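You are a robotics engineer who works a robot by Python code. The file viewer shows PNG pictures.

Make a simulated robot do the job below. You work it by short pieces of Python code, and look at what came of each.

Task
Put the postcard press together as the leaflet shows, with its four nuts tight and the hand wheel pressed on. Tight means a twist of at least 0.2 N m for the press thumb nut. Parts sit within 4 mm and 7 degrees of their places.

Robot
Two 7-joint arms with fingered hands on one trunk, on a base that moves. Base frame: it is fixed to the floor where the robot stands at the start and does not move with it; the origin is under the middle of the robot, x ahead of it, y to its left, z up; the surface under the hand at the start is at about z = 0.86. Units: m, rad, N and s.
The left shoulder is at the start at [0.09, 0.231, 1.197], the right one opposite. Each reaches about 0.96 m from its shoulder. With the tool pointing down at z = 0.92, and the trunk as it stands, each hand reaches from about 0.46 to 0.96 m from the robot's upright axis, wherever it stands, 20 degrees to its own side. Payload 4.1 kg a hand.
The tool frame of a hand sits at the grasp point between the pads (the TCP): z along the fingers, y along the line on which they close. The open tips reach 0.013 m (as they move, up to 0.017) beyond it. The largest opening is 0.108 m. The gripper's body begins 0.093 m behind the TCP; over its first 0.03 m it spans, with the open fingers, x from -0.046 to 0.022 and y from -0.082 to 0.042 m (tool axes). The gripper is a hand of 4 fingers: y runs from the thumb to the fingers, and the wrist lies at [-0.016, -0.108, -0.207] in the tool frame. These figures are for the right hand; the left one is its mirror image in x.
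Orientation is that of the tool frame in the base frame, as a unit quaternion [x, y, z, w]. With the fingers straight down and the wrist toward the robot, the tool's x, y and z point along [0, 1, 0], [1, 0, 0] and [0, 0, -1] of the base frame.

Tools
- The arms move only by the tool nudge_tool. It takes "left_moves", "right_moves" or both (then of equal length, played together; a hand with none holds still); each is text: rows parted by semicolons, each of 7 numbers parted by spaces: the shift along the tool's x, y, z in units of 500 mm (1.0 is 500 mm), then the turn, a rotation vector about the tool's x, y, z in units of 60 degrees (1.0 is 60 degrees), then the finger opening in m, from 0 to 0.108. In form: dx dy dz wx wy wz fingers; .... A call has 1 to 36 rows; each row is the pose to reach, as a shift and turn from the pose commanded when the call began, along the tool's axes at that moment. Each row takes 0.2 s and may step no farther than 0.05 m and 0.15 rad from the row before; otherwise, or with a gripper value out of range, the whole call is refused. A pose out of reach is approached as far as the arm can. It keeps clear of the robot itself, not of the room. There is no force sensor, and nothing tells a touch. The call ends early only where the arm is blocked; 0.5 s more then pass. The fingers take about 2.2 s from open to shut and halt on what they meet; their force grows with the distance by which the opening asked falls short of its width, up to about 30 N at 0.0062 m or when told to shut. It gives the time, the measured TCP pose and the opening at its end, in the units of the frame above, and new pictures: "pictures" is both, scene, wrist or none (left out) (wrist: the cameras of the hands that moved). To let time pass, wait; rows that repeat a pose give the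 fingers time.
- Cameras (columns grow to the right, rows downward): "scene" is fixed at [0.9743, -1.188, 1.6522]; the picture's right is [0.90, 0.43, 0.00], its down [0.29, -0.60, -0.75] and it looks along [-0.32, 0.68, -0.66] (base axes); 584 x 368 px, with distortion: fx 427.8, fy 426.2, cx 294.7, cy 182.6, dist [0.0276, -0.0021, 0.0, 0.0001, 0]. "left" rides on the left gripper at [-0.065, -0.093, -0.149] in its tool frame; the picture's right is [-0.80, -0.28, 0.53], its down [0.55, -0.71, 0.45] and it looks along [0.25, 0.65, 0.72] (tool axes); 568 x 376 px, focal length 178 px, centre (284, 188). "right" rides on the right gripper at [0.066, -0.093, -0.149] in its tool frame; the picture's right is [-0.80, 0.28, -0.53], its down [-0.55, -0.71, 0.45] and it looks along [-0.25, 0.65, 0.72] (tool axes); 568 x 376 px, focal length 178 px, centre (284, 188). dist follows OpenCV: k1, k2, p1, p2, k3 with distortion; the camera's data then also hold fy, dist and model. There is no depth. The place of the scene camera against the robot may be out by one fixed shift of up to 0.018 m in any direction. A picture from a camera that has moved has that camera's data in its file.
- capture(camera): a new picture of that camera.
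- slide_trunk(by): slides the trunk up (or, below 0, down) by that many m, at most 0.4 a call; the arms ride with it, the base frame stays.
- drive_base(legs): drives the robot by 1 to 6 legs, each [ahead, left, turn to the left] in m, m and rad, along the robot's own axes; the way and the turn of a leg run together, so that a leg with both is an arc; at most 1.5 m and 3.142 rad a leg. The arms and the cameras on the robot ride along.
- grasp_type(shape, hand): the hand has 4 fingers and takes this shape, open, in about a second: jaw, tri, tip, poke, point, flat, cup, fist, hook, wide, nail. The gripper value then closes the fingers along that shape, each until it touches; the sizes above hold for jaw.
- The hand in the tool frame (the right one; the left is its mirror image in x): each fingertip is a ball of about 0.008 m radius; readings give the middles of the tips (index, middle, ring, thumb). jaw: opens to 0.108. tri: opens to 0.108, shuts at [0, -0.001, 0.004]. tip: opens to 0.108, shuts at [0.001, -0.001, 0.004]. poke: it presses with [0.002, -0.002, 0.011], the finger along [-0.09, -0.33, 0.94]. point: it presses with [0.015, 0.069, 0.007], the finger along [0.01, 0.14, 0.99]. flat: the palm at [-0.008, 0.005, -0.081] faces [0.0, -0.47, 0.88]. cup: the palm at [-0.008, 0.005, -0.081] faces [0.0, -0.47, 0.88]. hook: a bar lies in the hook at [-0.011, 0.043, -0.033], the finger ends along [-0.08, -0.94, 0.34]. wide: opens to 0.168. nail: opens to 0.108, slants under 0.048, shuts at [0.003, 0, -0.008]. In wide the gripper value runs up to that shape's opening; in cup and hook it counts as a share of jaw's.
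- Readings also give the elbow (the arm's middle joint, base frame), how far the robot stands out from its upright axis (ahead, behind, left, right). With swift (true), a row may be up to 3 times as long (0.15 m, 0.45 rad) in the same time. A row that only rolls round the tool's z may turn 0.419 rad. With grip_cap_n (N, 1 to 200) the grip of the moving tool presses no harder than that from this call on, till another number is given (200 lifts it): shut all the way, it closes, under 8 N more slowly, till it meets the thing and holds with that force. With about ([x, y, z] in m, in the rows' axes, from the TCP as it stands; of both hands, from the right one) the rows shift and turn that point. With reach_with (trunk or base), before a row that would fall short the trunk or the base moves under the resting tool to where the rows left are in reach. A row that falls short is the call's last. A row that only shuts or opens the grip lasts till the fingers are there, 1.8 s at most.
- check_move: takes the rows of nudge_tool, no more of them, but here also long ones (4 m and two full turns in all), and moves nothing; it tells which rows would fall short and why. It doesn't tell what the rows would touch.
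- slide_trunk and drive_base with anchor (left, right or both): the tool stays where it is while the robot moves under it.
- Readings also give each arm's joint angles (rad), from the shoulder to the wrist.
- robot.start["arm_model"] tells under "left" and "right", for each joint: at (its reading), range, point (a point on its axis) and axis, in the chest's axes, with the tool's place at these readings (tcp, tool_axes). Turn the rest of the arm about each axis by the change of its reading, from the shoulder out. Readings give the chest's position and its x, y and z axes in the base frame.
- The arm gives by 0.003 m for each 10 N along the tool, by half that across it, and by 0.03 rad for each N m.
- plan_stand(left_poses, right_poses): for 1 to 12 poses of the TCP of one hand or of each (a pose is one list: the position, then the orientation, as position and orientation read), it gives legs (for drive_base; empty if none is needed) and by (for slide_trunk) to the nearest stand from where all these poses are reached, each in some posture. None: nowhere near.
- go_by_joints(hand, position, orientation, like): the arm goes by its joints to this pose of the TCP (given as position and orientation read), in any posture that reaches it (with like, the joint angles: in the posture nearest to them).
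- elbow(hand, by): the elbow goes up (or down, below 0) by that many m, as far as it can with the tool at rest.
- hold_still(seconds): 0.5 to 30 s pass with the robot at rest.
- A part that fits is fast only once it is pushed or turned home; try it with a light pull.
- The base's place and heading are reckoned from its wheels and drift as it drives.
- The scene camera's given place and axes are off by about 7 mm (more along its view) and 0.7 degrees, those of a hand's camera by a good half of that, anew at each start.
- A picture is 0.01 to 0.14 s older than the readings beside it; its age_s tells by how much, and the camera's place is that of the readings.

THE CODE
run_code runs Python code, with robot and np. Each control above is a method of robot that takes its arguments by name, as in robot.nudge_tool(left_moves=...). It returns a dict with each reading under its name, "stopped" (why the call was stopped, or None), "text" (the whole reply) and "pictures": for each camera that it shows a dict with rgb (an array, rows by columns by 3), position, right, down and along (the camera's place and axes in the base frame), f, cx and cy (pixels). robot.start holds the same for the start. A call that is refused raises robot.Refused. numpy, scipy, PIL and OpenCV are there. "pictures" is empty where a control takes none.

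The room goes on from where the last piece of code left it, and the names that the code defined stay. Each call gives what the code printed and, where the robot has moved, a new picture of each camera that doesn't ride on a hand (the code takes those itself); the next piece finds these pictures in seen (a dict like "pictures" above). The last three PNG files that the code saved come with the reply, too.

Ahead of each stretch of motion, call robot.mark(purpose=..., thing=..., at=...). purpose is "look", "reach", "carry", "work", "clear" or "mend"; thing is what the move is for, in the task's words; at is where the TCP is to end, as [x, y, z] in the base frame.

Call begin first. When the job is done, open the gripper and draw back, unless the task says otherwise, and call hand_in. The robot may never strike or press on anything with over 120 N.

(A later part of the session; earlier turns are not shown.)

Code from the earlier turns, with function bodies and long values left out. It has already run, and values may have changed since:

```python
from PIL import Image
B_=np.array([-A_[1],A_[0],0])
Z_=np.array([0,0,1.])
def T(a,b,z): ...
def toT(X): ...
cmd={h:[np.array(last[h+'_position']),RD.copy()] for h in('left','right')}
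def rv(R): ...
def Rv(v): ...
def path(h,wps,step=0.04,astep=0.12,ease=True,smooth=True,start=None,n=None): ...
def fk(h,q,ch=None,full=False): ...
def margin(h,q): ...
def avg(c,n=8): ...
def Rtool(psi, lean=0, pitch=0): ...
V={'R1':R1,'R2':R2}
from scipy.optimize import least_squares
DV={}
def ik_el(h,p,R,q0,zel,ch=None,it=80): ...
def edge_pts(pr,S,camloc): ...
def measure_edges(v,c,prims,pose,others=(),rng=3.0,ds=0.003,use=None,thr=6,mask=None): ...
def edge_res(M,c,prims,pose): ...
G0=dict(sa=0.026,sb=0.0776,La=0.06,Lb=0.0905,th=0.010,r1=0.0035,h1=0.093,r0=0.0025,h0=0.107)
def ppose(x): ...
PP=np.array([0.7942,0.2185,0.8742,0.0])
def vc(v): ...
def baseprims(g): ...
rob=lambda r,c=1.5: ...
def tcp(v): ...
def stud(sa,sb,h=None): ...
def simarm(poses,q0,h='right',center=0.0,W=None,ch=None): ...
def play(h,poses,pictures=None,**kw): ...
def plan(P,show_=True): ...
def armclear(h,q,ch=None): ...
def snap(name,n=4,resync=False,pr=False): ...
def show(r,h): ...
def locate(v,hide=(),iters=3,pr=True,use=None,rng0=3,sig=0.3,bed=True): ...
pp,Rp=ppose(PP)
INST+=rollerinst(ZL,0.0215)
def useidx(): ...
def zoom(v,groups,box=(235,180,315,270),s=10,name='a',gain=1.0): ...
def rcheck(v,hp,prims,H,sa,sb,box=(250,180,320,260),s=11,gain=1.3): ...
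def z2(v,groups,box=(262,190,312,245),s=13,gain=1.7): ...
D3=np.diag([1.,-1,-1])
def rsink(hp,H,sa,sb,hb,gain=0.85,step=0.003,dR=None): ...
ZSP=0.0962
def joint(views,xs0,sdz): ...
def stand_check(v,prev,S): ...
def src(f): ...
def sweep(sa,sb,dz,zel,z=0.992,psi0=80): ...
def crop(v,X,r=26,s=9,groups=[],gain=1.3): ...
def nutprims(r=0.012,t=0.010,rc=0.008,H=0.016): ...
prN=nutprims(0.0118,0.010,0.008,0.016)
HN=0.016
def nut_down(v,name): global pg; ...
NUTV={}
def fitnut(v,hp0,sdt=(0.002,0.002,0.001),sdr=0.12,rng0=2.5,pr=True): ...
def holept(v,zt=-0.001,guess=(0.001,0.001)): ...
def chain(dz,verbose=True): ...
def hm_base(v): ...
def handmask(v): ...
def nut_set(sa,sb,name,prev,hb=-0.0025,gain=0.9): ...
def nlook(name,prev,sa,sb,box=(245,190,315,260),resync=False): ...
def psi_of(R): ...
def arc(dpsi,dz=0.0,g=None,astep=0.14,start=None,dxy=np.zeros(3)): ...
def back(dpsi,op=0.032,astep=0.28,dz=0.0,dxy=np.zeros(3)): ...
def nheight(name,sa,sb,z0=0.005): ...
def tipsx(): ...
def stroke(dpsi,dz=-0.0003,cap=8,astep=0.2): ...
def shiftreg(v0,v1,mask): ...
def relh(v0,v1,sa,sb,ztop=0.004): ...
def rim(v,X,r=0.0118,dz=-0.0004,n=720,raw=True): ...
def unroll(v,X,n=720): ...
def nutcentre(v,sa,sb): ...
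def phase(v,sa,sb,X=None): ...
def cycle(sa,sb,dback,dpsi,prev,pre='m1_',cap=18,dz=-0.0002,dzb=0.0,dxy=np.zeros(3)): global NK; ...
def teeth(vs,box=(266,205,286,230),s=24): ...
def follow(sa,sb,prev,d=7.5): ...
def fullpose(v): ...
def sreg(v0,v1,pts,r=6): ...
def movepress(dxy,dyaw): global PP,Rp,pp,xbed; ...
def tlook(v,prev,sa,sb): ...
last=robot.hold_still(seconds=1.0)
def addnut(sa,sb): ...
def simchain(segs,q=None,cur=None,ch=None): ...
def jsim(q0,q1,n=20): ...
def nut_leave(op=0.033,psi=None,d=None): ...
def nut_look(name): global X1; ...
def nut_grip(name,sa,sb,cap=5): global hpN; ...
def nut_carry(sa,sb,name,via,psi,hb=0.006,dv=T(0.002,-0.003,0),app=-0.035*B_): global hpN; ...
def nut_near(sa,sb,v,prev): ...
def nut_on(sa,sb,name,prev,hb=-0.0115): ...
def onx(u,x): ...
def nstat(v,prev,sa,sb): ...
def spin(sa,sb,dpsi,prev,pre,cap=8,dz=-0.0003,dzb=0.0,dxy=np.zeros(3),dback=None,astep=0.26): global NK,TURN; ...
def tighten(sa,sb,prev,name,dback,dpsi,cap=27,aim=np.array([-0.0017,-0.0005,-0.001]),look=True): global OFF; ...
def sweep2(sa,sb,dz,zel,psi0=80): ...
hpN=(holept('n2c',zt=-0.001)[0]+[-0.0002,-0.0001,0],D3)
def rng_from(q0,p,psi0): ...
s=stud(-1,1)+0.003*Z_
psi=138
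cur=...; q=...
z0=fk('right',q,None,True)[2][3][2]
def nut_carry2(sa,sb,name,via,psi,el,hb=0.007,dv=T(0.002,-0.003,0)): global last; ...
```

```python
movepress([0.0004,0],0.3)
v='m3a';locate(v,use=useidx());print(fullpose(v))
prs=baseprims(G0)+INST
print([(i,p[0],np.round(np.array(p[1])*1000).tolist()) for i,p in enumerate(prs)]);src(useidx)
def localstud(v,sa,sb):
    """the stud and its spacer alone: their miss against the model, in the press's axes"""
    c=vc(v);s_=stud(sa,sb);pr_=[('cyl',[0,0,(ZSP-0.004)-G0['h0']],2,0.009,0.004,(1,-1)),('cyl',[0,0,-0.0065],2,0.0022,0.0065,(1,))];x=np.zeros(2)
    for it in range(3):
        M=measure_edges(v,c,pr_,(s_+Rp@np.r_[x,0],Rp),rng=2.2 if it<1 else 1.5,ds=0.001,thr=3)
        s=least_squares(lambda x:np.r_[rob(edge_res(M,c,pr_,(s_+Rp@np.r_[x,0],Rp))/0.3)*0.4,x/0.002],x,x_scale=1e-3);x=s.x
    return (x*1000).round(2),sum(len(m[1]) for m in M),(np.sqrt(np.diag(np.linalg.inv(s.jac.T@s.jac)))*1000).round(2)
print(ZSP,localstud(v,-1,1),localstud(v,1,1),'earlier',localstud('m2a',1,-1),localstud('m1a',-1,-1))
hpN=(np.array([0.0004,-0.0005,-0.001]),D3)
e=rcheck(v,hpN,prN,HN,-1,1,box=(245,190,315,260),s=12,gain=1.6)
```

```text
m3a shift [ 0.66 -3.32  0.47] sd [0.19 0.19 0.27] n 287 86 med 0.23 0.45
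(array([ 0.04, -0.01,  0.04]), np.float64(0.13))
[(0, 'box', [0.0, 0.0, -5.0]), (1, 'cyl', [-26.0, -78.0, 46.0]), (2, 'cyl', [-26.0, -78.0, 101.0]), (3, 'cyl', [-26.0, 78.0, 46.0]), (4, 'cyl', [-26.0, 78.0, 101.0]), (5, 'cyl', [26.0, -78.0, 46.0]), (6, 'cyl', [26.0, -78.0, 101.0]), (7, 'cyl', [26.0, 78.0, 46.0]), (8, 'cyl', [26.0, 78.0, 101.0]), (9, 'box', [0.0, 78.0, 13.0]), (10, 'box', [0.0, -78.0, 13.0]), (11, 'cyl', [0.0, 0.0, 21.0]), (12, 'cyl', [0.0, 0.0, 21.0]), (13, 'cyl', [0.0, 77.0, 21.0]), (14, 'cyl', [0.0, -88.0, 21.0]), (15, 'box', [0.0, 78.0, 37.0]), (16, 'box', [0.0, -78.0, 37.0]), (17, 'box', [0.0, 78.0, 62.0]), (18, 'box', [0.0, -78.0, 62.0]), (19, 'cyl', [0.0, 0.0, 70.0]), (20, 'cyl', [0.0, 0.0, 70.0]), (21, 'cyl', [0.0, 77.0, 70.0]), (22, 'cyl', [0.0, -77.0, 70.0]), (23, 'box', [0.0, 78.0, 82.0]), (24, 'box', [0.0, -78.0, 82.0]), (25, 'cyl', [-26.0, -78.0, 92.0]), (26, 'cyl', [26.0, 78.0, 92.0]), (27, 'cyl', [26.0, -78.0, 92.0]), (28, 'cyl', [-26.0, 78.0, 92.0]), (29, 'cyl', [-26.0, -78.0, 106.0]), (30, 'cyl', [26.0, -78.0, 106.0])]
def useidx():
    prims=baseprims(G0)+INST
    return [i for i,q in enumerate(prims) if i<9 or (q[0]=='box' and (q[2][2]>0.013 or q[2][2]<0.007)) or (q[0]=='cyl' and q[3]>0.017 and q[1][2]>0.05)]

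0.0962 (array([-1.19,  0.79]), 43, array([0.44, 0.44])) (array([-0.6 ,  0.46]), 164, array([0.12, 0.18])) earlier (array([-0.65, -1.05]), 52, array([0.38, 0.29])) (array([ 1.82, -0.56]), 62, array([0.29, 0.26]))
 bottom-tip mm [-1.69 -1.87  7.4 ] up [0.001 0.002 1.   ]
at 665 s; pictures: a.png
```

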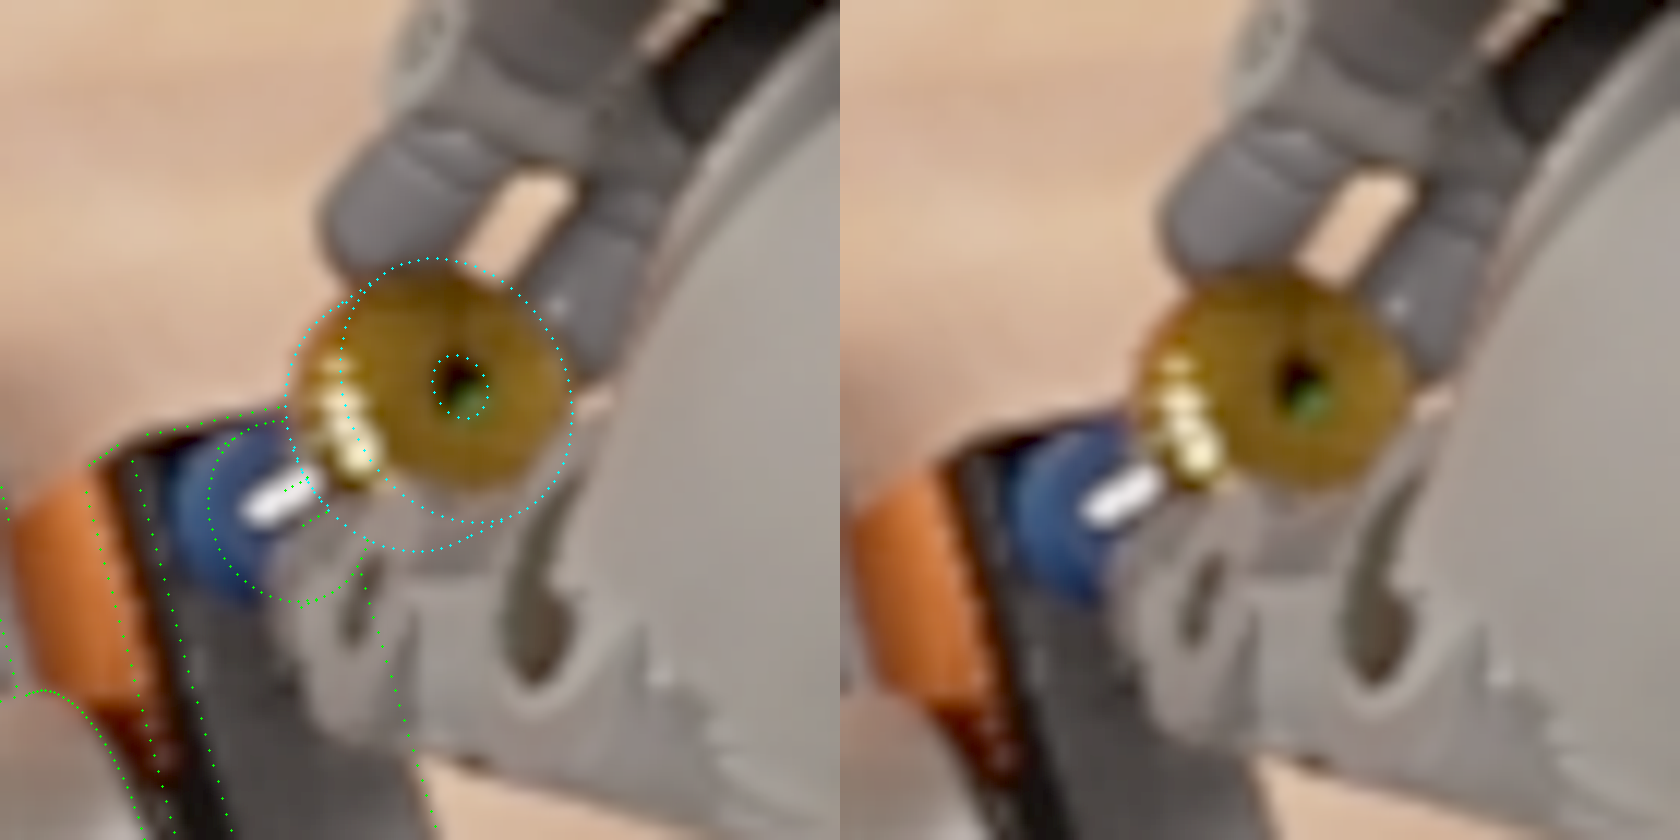

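```python
def nut_near(sa,sb,v,prev,corr=np.zeros(3)):
    rsink(hpN,HN,sa,sb,0.0012,gain=0.9,step=0.0018)
    snap(v);DV[v]=DV[prev].copy();locate(v,use=useidx());DV[v]=DV[v]+corr;print(holept(v,zt=hpN[0][2]))
    return rcheck(v,hpN,prN,HN,sa,sb,box=(245,190,315,260),s=12,gain=1.4)
corr=T(0.0005,-0.0004,0);DV['m3a']=DV['m3a']+corr;cmd['right']=list(tcp('m3a'))
e=nut_near(-1,1,'m3b','m3a',corr)
```

```text
right t 665.6 T [0.7637 0.2965 0.9985] w 0.0163 elbow [ 0.63 -0.02  1.26] q [ 1.22  0.68 -1.02  0.92  1.96 -1.4  -1.37]  
m3b shift [ 1.19 -4.08  0.48] sd [0.19 0.18 0.26] n 274 81 med 0.22 0.53
(array([ 0.0003, -0.0005, -0.001 ]), array([282.862 , 221.7875]), np.float64(1.038404134589012))
 bottom-tip mm [-0.36 -0.17  1.34] up [0.005 0.001 1.   ]
at 666 s; pictures: scene, a.png
```

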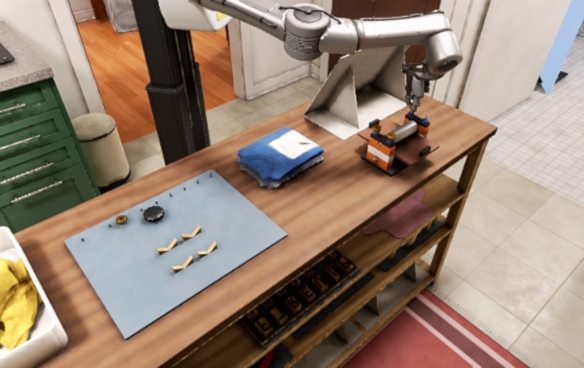

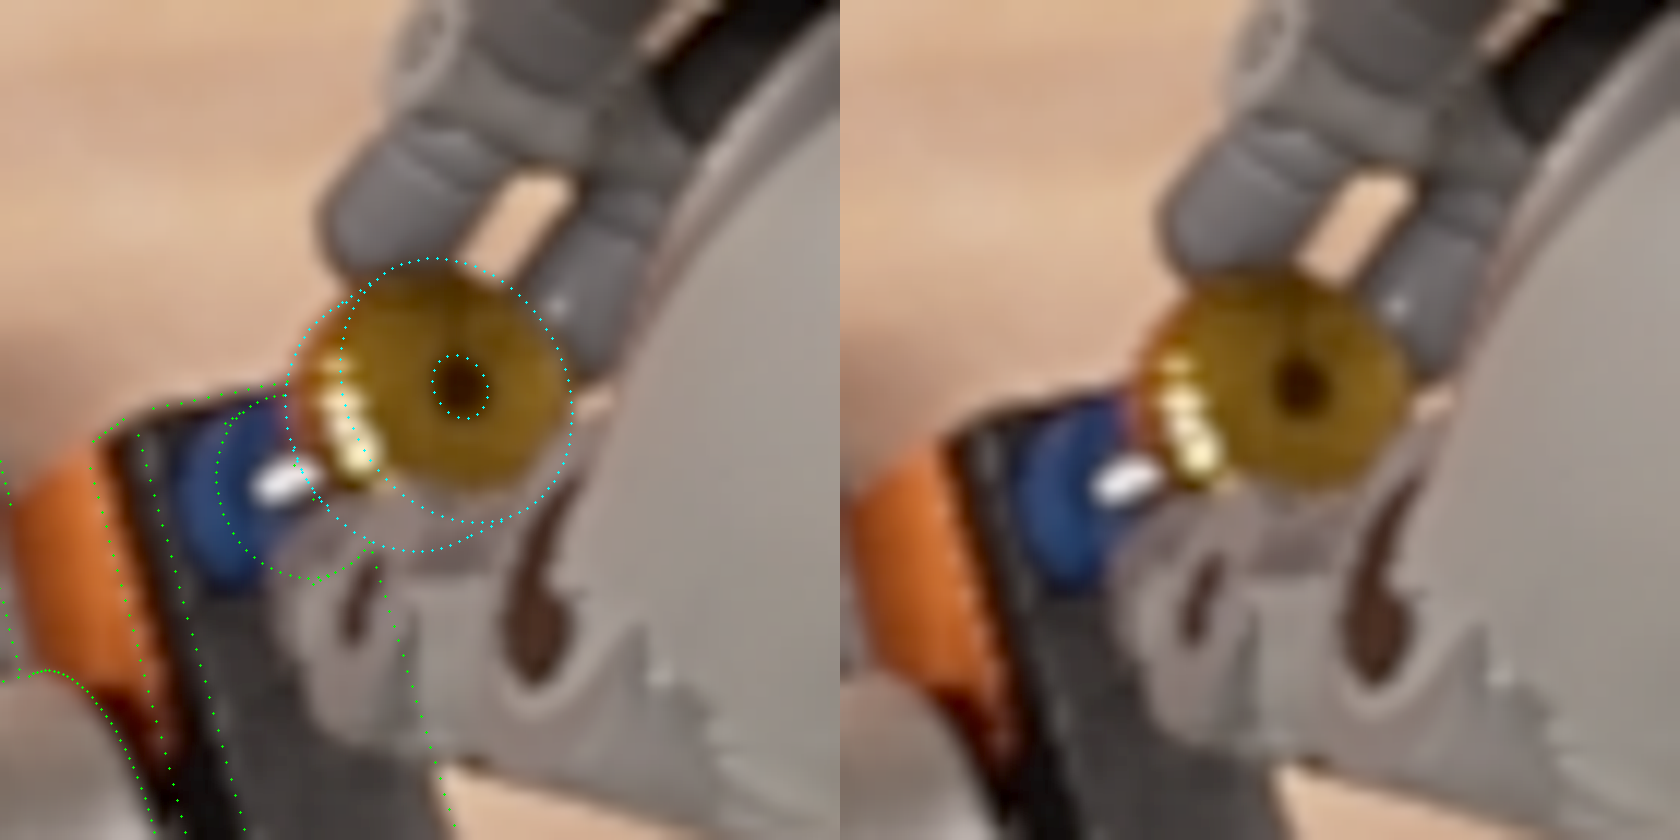

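```python
e=nut_set(-1,1,'m3c','m3b',hb=-0.0035)
```

```text
right t 667.0 T [0.7648 0.2984 0.995 ] w 0.0151 elbow [ 0.63 -0.02  1.26] q [ 1.22  0.67 -1.02  0.91  1.96 -1.4  -1.37]  
m3c shift [ 1.13 -3.51  0.42] sd [0.19 0.18 0.25] n 265 76 med 0.2 0.37
(array([ 0.   , -0.001, -0.001]), array([282.9279, 222.3412]), np.float64(1.0182080624655214)) [[0.0088, 0.012, 0.0043], [-0.0099, 0.0133, 0.0042], [-0.0266, -0.0057, -0.0679], [-0.0004, -0.0192, 0.0029]]
cmd-act [ 1.1204 -0.5519 -1.4004]
 bottom-tip mm [-1.15  0.53 -2.1 ] up [0.004 0.001 1.   ]
at 667 s; pictures: scene, a.png
```

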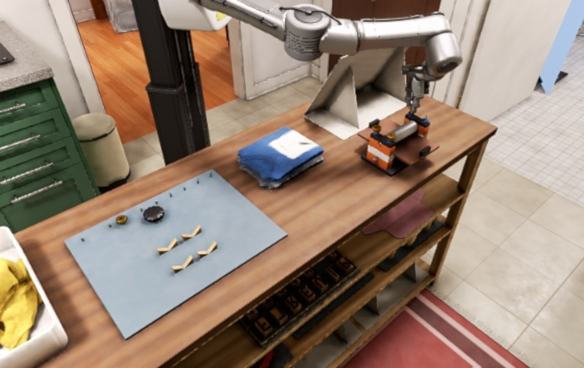

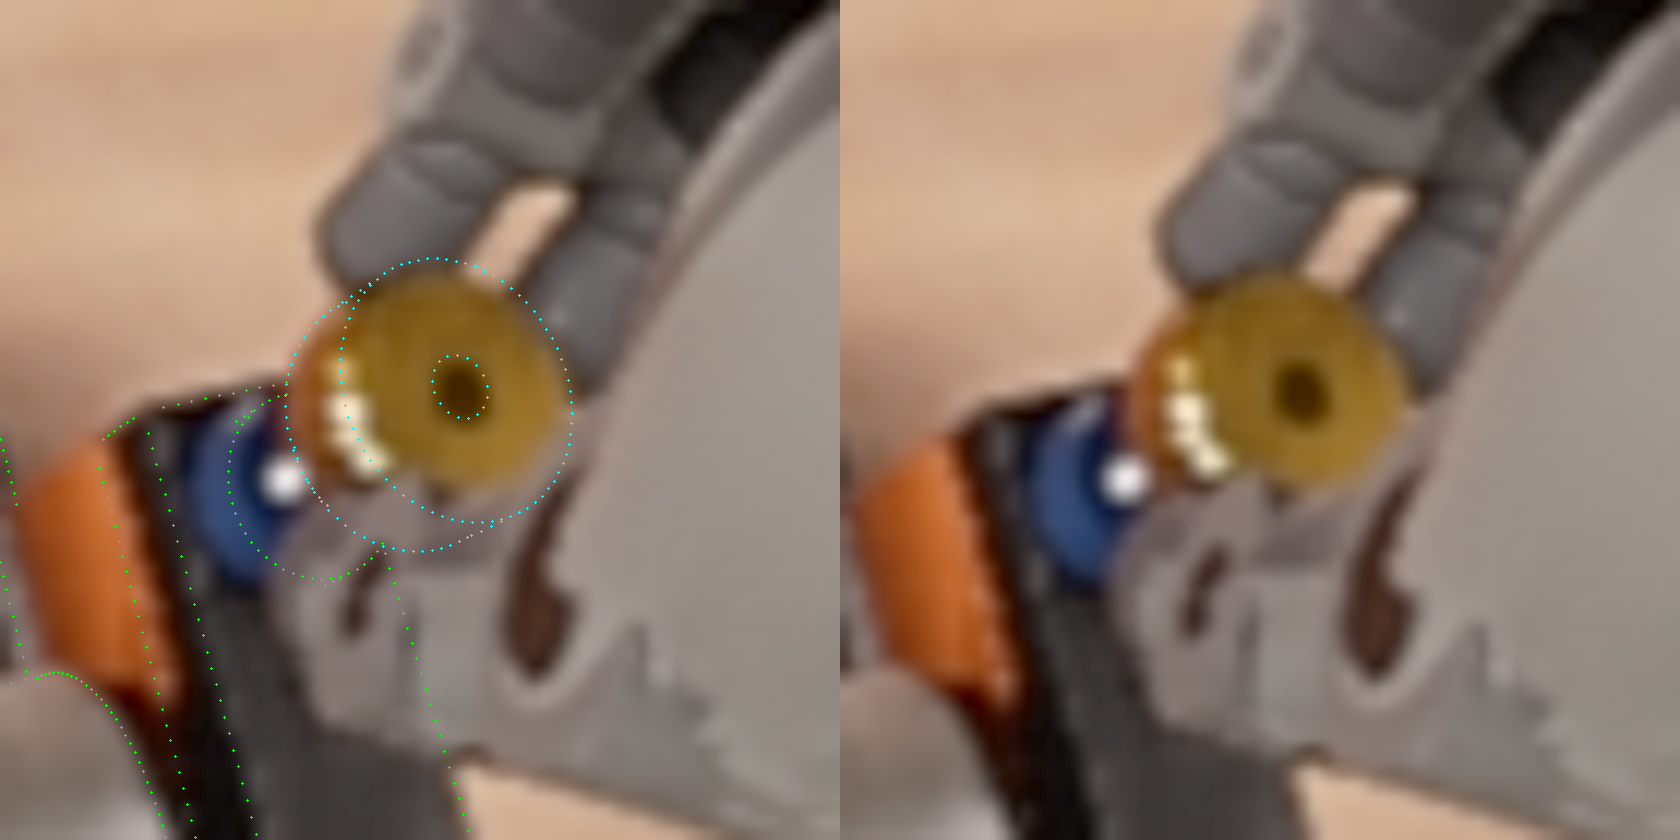

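```python
def fit5(v,x0=(0.0005,0,-0.001),sdz=0.001,pr=True):
    p,R=tcp(v);c=vc(v);x=np.r_[x0,0,0];pr_=nutprims(0.0120,0.010,0.008,0.016);pr_[1]=prN[1];NUTV[v]=1
    pf=lambda x:(p+R@x[:3],R@Rv([x[3],x[4],0])@D3)
    try:
        for it in range(5):
            M=measure_edges(v,c,pr_,pf(x),rng=2.5 if it<2 else 1.4,ds=0.001,thr=2.5);M2=[]
            for i,S,u,n,w in M:
                if i==0:
                    cl=pf(x)[1].T@(c['position']-pf(x)[0]);X,_=edge_pts(pr_[0],S,cl);k=~((X[:,:2]@cl[:2]/np.linalg.norm(cl[:2])>0.002)&(X[:,2]>-0.001));S,u,n,w=S[k],u[k],n[k],w[k]
                if len(S): M2.append((i,S,u,n,np.maximum(w,0.6)))
            s=least_squares(lambda x:np.r_[rob(edge_res(M2,c,pr_,pf(x))/0.3)*0.4,(x[2]-x0[2])/sdz,x[3:]/0.15],x,x_scale=1e-3);x=s.x
    finally: NUTV.pop(v)
    up=pf(x)[1][:,2]
    if pr: print(v,'top in tool',(x[:3]*1000).round(2),'up in tool',(R.T@up).round(3),'up in press',(Rp.T@up).round(3),'sd',np.sqrt(np.diag(np.linalg.inv(s.jac.T@s.jac))).round(3))
    return pf(x)
ims=[]
for v in ['m1b','m1c','m2b','m2c','m3b','m3c']:
    po=fit5(v);sa,sb={'1':(-1,-1),'2':(1,-1),'3':(-1,1)}[v[1]];print('    bottom-tip',(Rp.T@(po[0]-HN*po[1][:,2]-stud(sa,sb))*1000).round(2))
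    ims.append(zoom(v,[(prN,po,(0,255,255))],gain=1.5,name=None,s=14,box=(260,200,300,242)))
Image.fromarray(np.vstack([np.hstack(ims[0::2]),np.hstack(ims[1::2])])).save('a.png')
```

```text
m1b top in tool [ 1.94  1.28 -0.45] up in tool [ 0.007  0.101 -0.995] up in press [-0.084  0.049  0.995] sd [0.    0.001 0.001 0.05  0.049]
    bottom-tip [ 3.98 -2.15  0.05]
m1c top in tool [ 1.68  1.34 -0.28] up in tool [-0.043  0.083 -0.996] up in press [-0.042  0.08   0.996] sd [0.    0.001 0.001 0.05  0.047]
    bottom-tip [ 2.46 -1.52 -4.13]
m2b top in tool [ 2.03  2.13 -0.87] up in tool [-0.061  0.181 -0.982] up in press [-0.131  0.14   0.981] sd [0.    0.001 0.001 0.043 0.039]
    bottom-tip [ 0.16 -2.2   1.01]
m2c top in tool [ 2.21  1.78 -0.68] up in tool [-0.065  0.033 -0.997] up in press [0.002 0.075 0.997] sd [0.    0.001 0.001 0.046 0.041]
    bottom-tip [ -1.69  -0.37 -12.45]
m3b top in tool [ 0.25 -0.32 -0.62] up in tool [ 0.044  0.    -0.999] up in press [-0.025 -0.032  0.999] sd [0.    0.001 0.001 0.052 0.045]
    bottom-tip [0.07 0.59 0.96]
m3c top in tool [-0.15 -0.64 -0.52] up in tool [ 0.006  0.033 -0.999] up in press [-0.025  0.018  1.   ] sd [0.    0.001 0.001 0.044 0.039]
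    bottom-tip [-0.22  0.58 -2.57]
at 667 s; pictures: a.png
```

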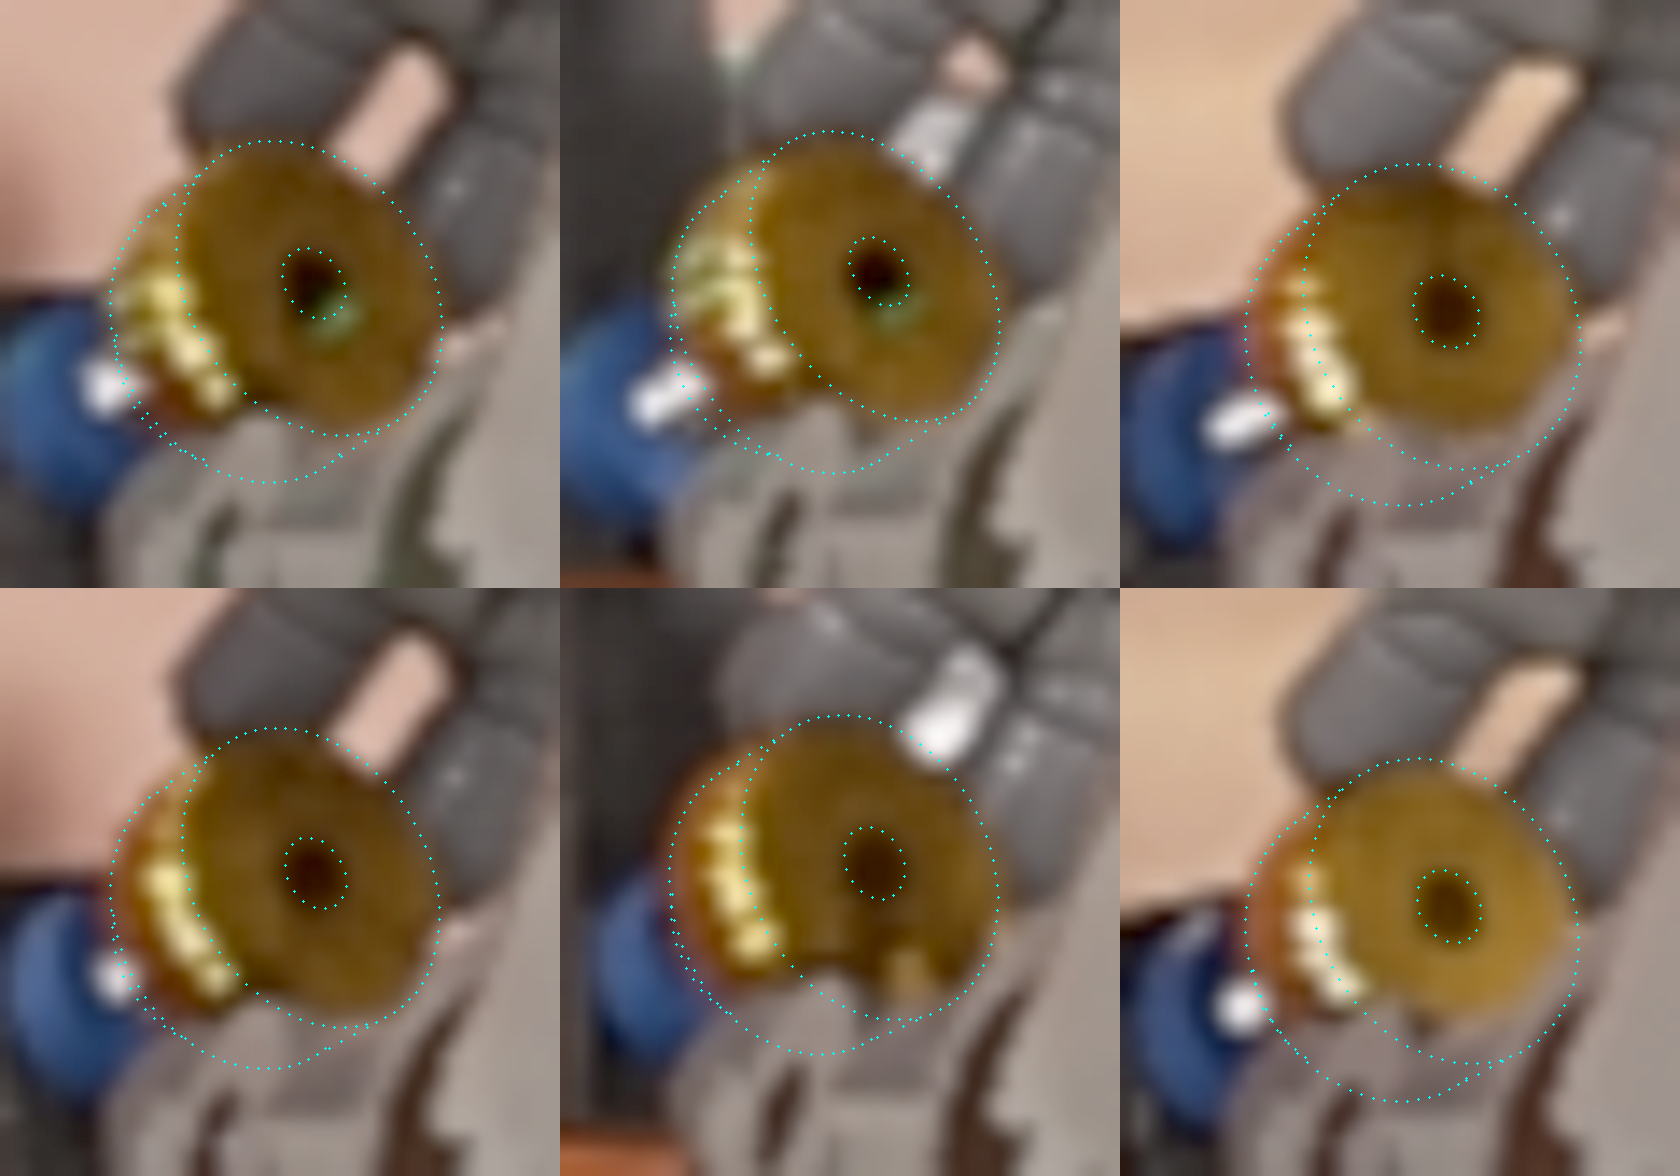

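```python
p0,R0_=cmd['right']
play('right',[(p0-z*Z_,R0_,0.0) for z in (0.001,0.002,0.003,0.0038)])
z=nlook('m3d','m3c',-1,1);print((nheight('m3d',-1,1,z0=0.01)*1000).round(2))
```

```text
right t 668.0 T [0.7637 0.2981 0.992 ] w 0.0152 elbow [ 0.63 -0.02  1.25] q [ 1.21  0.67 -1.02  0.91  1.95 -1.4  -1.37]  
m3d shift [ 0.36 -2.84  0.47] sd [0.18 0.18 0.26] n 248 83 med 0.19 0.4
 hole px [282.93 222.51] [[0.0088, 0.012, 0.0043], [-0.0099, 0.0133, 0.0042], [-0.0004, -0.0192, 0.0029]] cmd-act [ 0.49 -0.29 -0.49]
 nut top over tip mm 11.8 miss px 0.58  TCP-tip [-1.69  1.46  9.59]
[-0.1  -0.03 11.21]
at 668 s; pictures: scene, a.png
```

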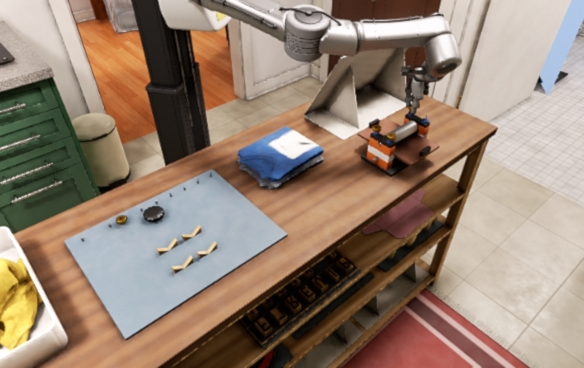

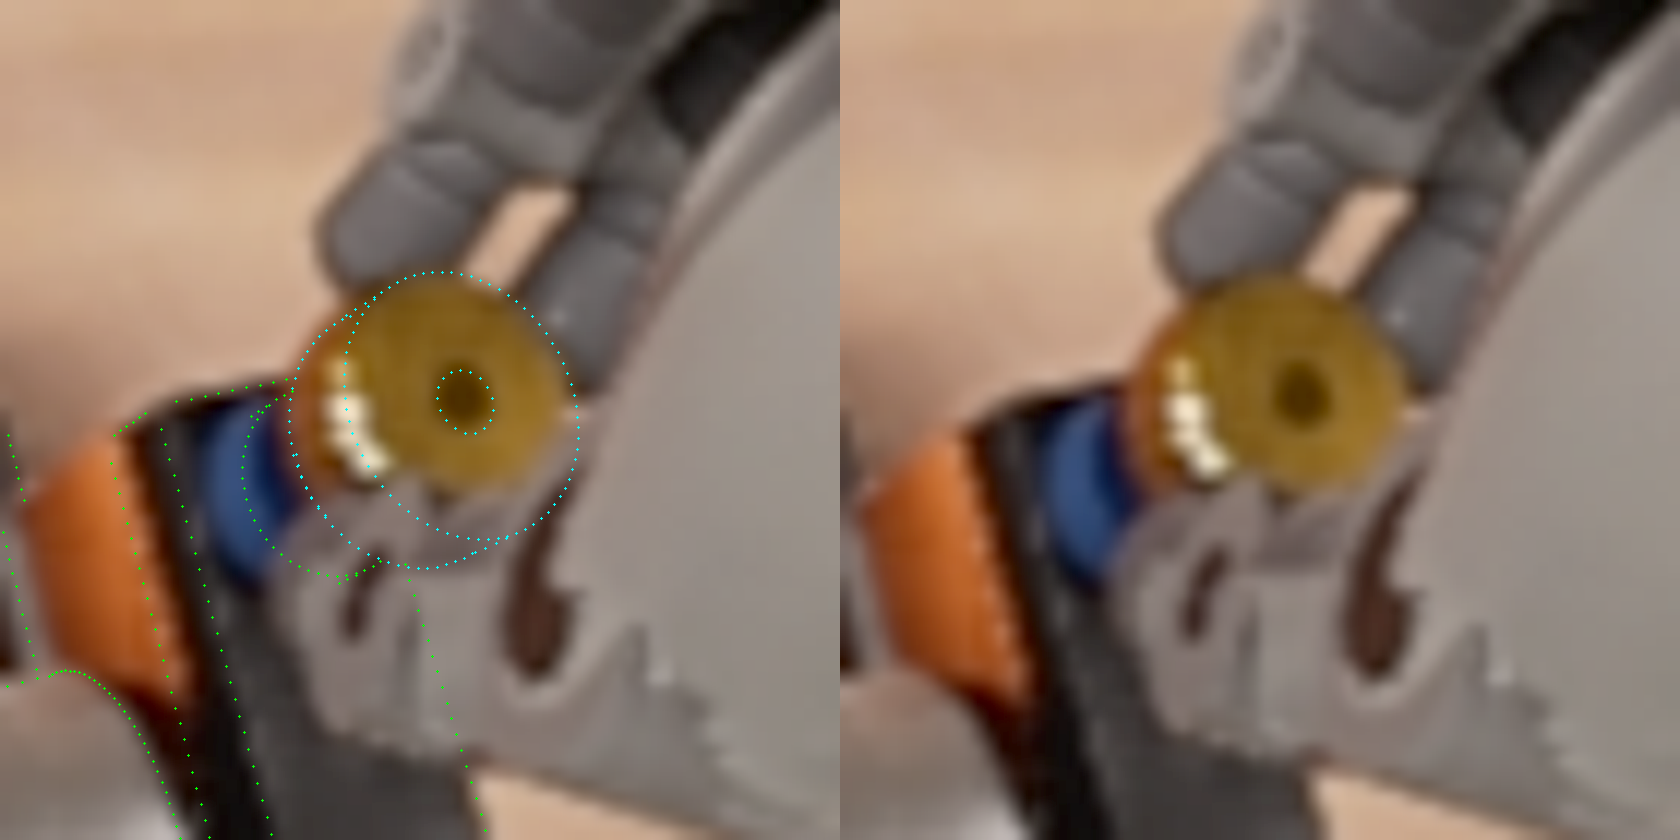

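```python
p0,R0_=cmd['right']
play('right',[(p0-z*Z_+T(0.0003,-0.0002,0),R0_,0.0) for z in (0.0018,0.0036,0.005,0.006)])
z=nlook('m3e','m3d',-1,1);print((nheight('m3e',-1,1)*1000).round(2))
OFF=np.array([0.0002,-0.0012,0.0]);P=arc(-150,dz=-0.0004,astep=0.2);Q=plan(P)
```

```text
right t 669.3 T [0.765  0.2974 0.9884] w 0.0159 elbow [ 0.63 -0.02  1.25] q [ 1.21  0.65 -1.01  0.88  1.95 -1.4  -1.39]  
m3e shift [ 0.97 -2.9   0.52] sd [0.18 0.17 0.26] n 237 80 med 0.21 0.38
 hole px [283.41 221.65] [[0.0093, 0.0122, 0.0037], [-0.0099, 0.0133, 0.0042], [-0.0004, -0.0192, 0.0029]] cmd-act [ 0.29 -0.26 -2.33]
 nut top over tip mm 8.6 miss px 0.67  TCP-tip [-1.19  1.24  5.43]
[-0.1  -0.04  8.14]
rows 15 err 0.0 end q [ 1.04  0.63 -1.14  1.49  0.59 -1.69  1.87] min margin [1.78 1.03 1.3  0.86 0.92 0.31 1.13] j6 -1.69 -0.71 j2max 0.94 elbow end [ 0.61 -0.04  1.19] min elbow z 1.19 leaf 0.028
at 669 s; pictures: scene, a.png
```

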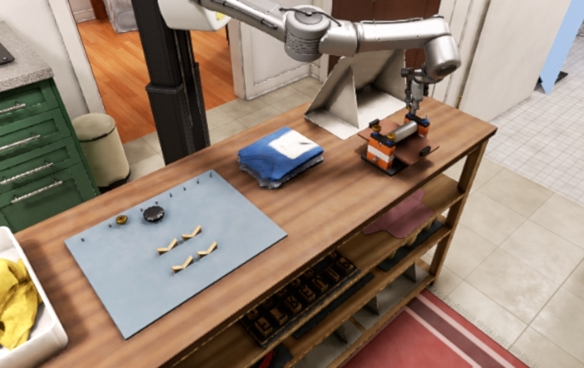

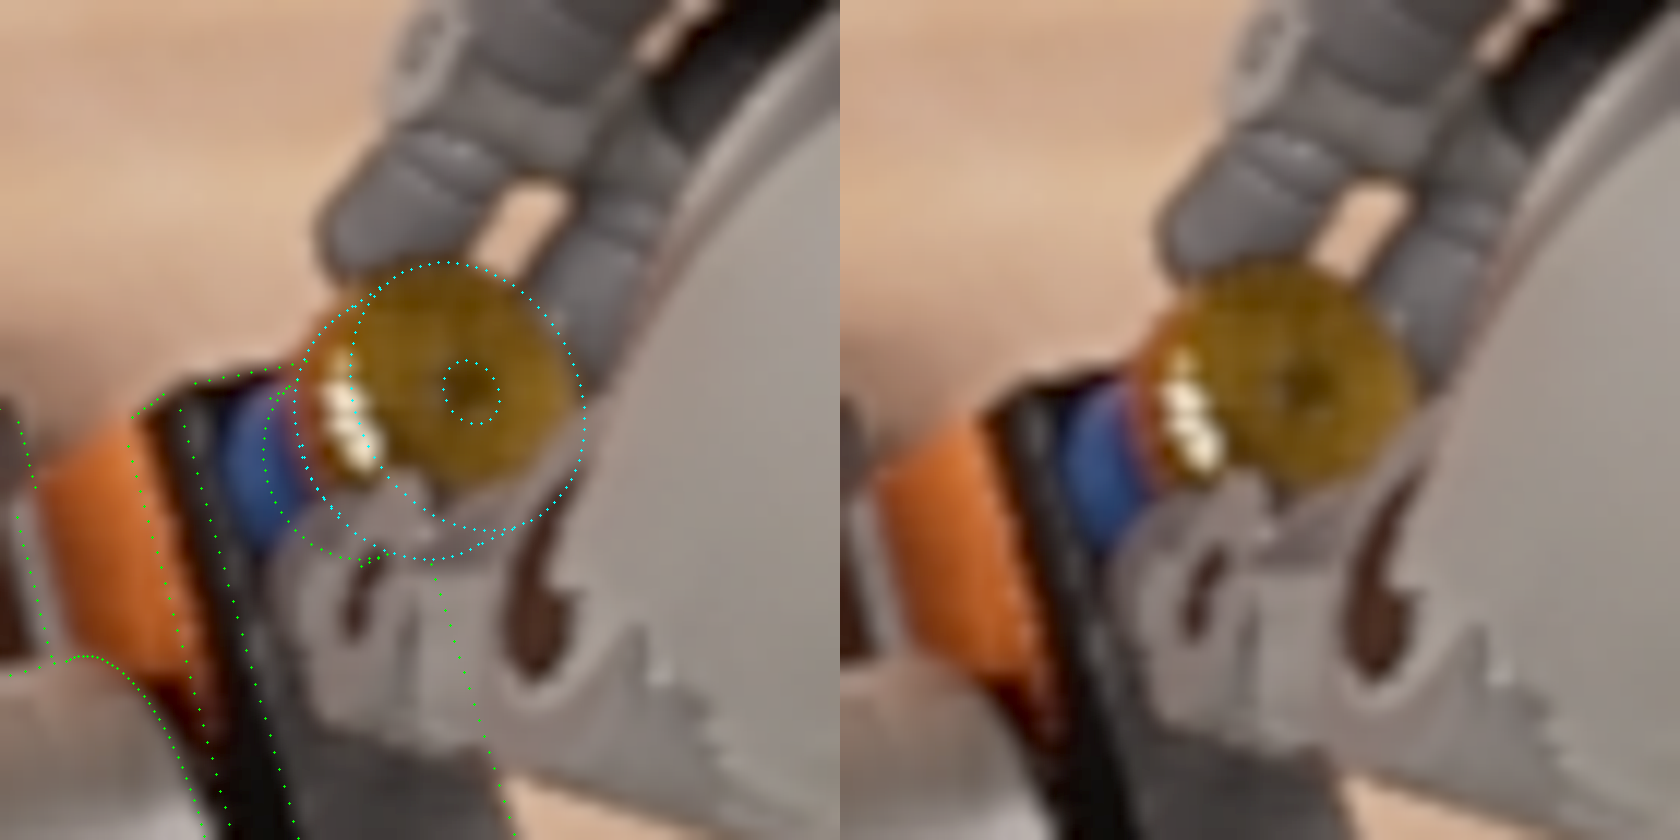

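```python
P=arc(-150,dz=0.0005,astep=0.2)
robot.mark(purpose='work',thing='press thumb nut',at=P[-1][0].tolist())
play('right',P);TURN=150;DV['tmp']=T(-0.0005,-0.001,0);v0=nstat('m3f','tmp',-1,1);print(fullpose(v0),toT(cmd['right'][0]-tcp(v0)[0])*1000)
z2(v0,[(baseprims(G0)+INST,ppose(PP),(0,255,0)),(prN,(nutcentre(v0,-1,1),Rp),(0,255,255))],box=(240,180,320,260),s=11,gain=1.4)
```

```text
right t 672.8 T [0.7666 0.2947 0.9863] w 0.0142 elbow [ 0.61 -0.05  1.19] q [ 1.03  0.63 -1.12  1.52  0.57 -1.72  1.89]  
   m3f turned 150 tips [[10.8, 13.1, 5.4], [-10.3, 13.6, 3.9], [-0.4, -19.2, 2.9]] in tool [-0.5  1.1  0.3] height 4.19 phase (np.float64(9.9), np.float64(3.28)) psi -11.9 lag -0.28 DV [ 0.2 -0.4 -0.7] leaf 0.027
(array([-0.23,  0.01, -0.04]), np.float64(0.59)) [ 1.6567 -1.5101 -0.8164]
at 673 s; pictures: scene, a.png
```

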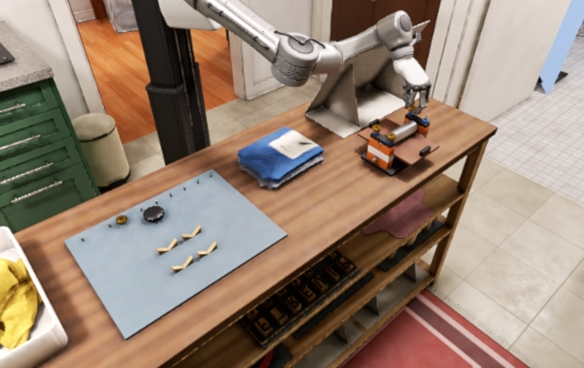

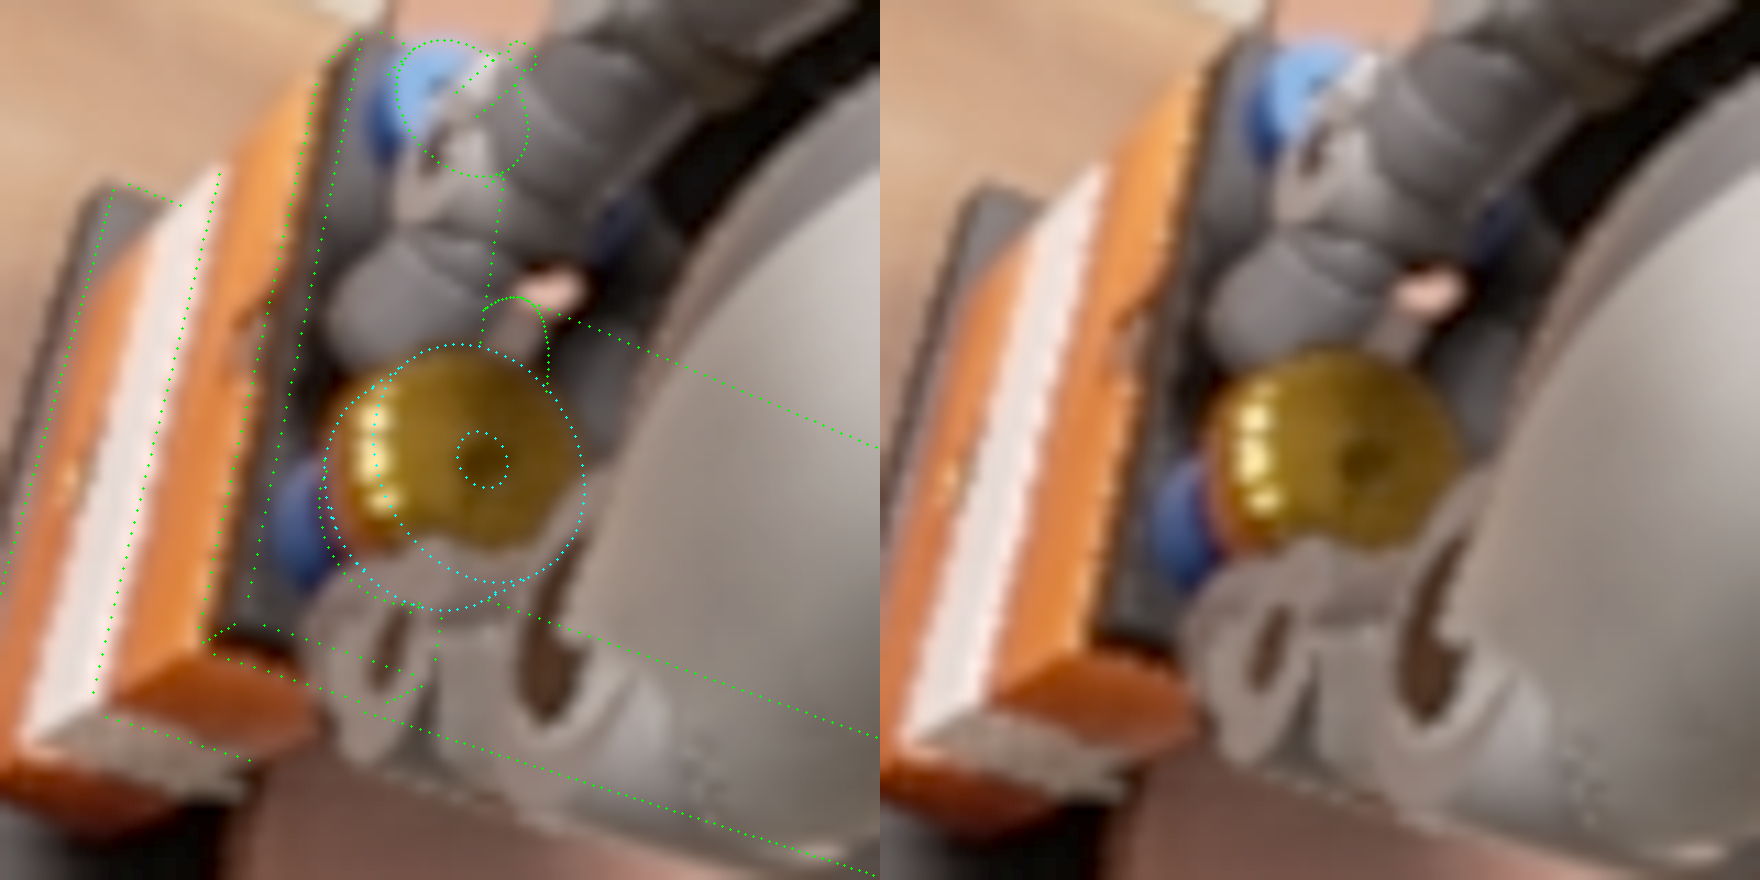

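```python
NK=0;v=v0;vs=[v]
for i in range(4):
    v=spin(-1,1,150,v,'m3_',dz=-0.0003);vs.append(v)
    p,R=tcp(v);d=R.T@(nutcentre(v,-1,1)-p)
    if np.linalg.norm(d[:2]-[0.001,0])>0.004: break
teeth(vs,box=(262,198,302,242),s=9)
V['S22']=avg('scene',4);print(sreg('S21','S22',[(304,121),(330,80),(363,134)]))
```

```text
right t 680.2 T [0.7649 0.2958 0.9853] w 0.0166 elbow [ 0.62 -0.04  1.2 ] q [ 1.07  0.66 -1.2   1.53  0.63 -1.68  1.93]  
   m3_1 turned 300 tips [[10.1, 14.1, 3.7], [-9.3, 13.8, 3.9], [-0.4, -19.2, 2.9]] in tool [ 0.1  1.6 -1.3] height 3.91 phase (np.float64(12.0), np.float64(6.66)) psi -11.7 lag -0.12 DV [ 0.1  0.1 -0.5] leaf 0.033
right t 687.4 T [0.7663 0.295  0.9844] w 0.0156 elbow [ 0.62 -0.04  1.22] q [ 1.13  0.68 -1.28  1.54  0.69 -1.65  1.98]  
   m3_2 turned 450 tips [[10.1, 13.8, 4.1], [-10.3, 13.8, 3.8], [-0.4, -20.0, 3.1]] in tool [-0.5  1.  -0.8] height 3.28 phase (np.float64(12.6), np.float64(6.6)) psi -11.7 lag -0.08 DV [-0.1 -0.1 -0.7] leaf 0.035
right t 694.7 T [0.7652 0.2938 0.9835] w 0.0167 elbow [ 0.63 -0.04  1.24] q [ 1.19  0.71 -1.38  1.55  0.76 -1.6   2.04]  
   m3_3 turned 600 tips [[9.9, 15.3, 4.0], [-8.6, 13.1, 4.0], [-1.3, -18.5, 3.6]] in tool [ 1.   0.9 -1.6] height 2.63 phase (np.float64(3.6), np.float64(3.16)) psi -11.7 lag -0.11 DV [-0.5 -0.  -1.4] leaf 0.034
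right t 701.9 T [0.7657 0.295  0.9841] w 0.0159 elbow [ 0.63 -0.04  1.25] q [ 1.2   0.71 -1.4   1.56  0.77 -1.6   2.05]  
   m3_4 turned 750 tips [[10.5, 13.0, 3.9], [-9.9, 11.6, 4.7], [-0.7, -20.3, 3.4]] in tool [ 0.7  0.3 -1.7] height 2.84 phase (np.float64(0.2), np.float64(2.53)) psi -12.0 lag -0.33 DV [ 0.  -0.3 -0.3] leaf 0.036
[array([8.52, 7.34]), array([-0.49, -1.57]), array([1.68, 1.2 ])]
at 702 s; pictures: scene, a.png
```

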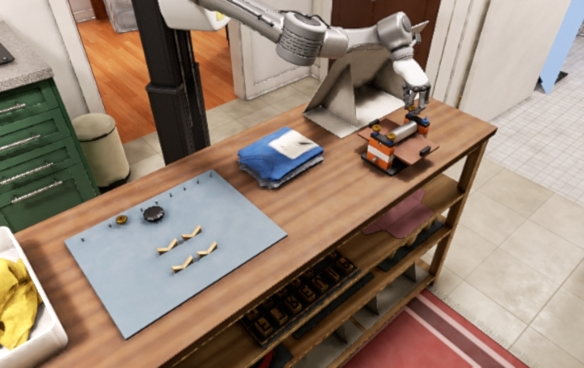

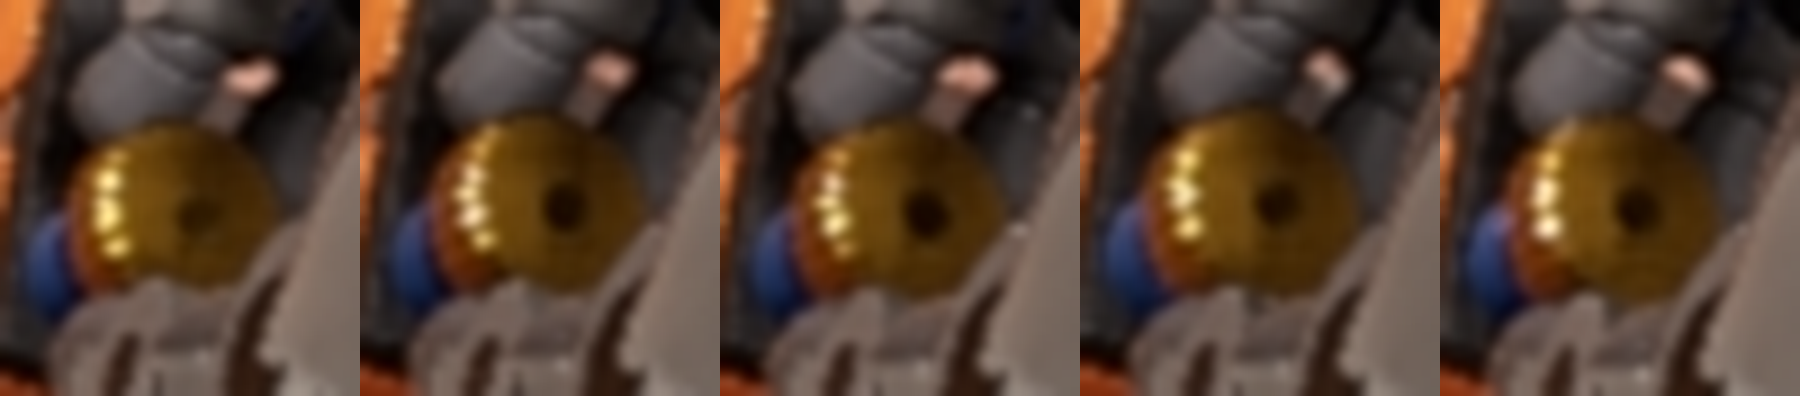

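```python
ims=[np.array(Image.fromarray(V[k]['rgb'][10:160,290:450].astype(np.uint8)).resize((800,750),Image.LANCZOS)) for k in ['S19','S22']]
Image.fromarray(np.hstack(ims)).save('a.png')
print(sreg('S19','S22',[(304,120),(341,139),(427,25),(430,99),(335,66)],r=5))
```

```text
[array([ 1.42, -3.45]), array([ 1.11, -3.78]), array([ 0.66, -2.18]), array([3.37, 4.13]), array([-0.73,  1.28])]
at 702 s; pictures: a.png
```

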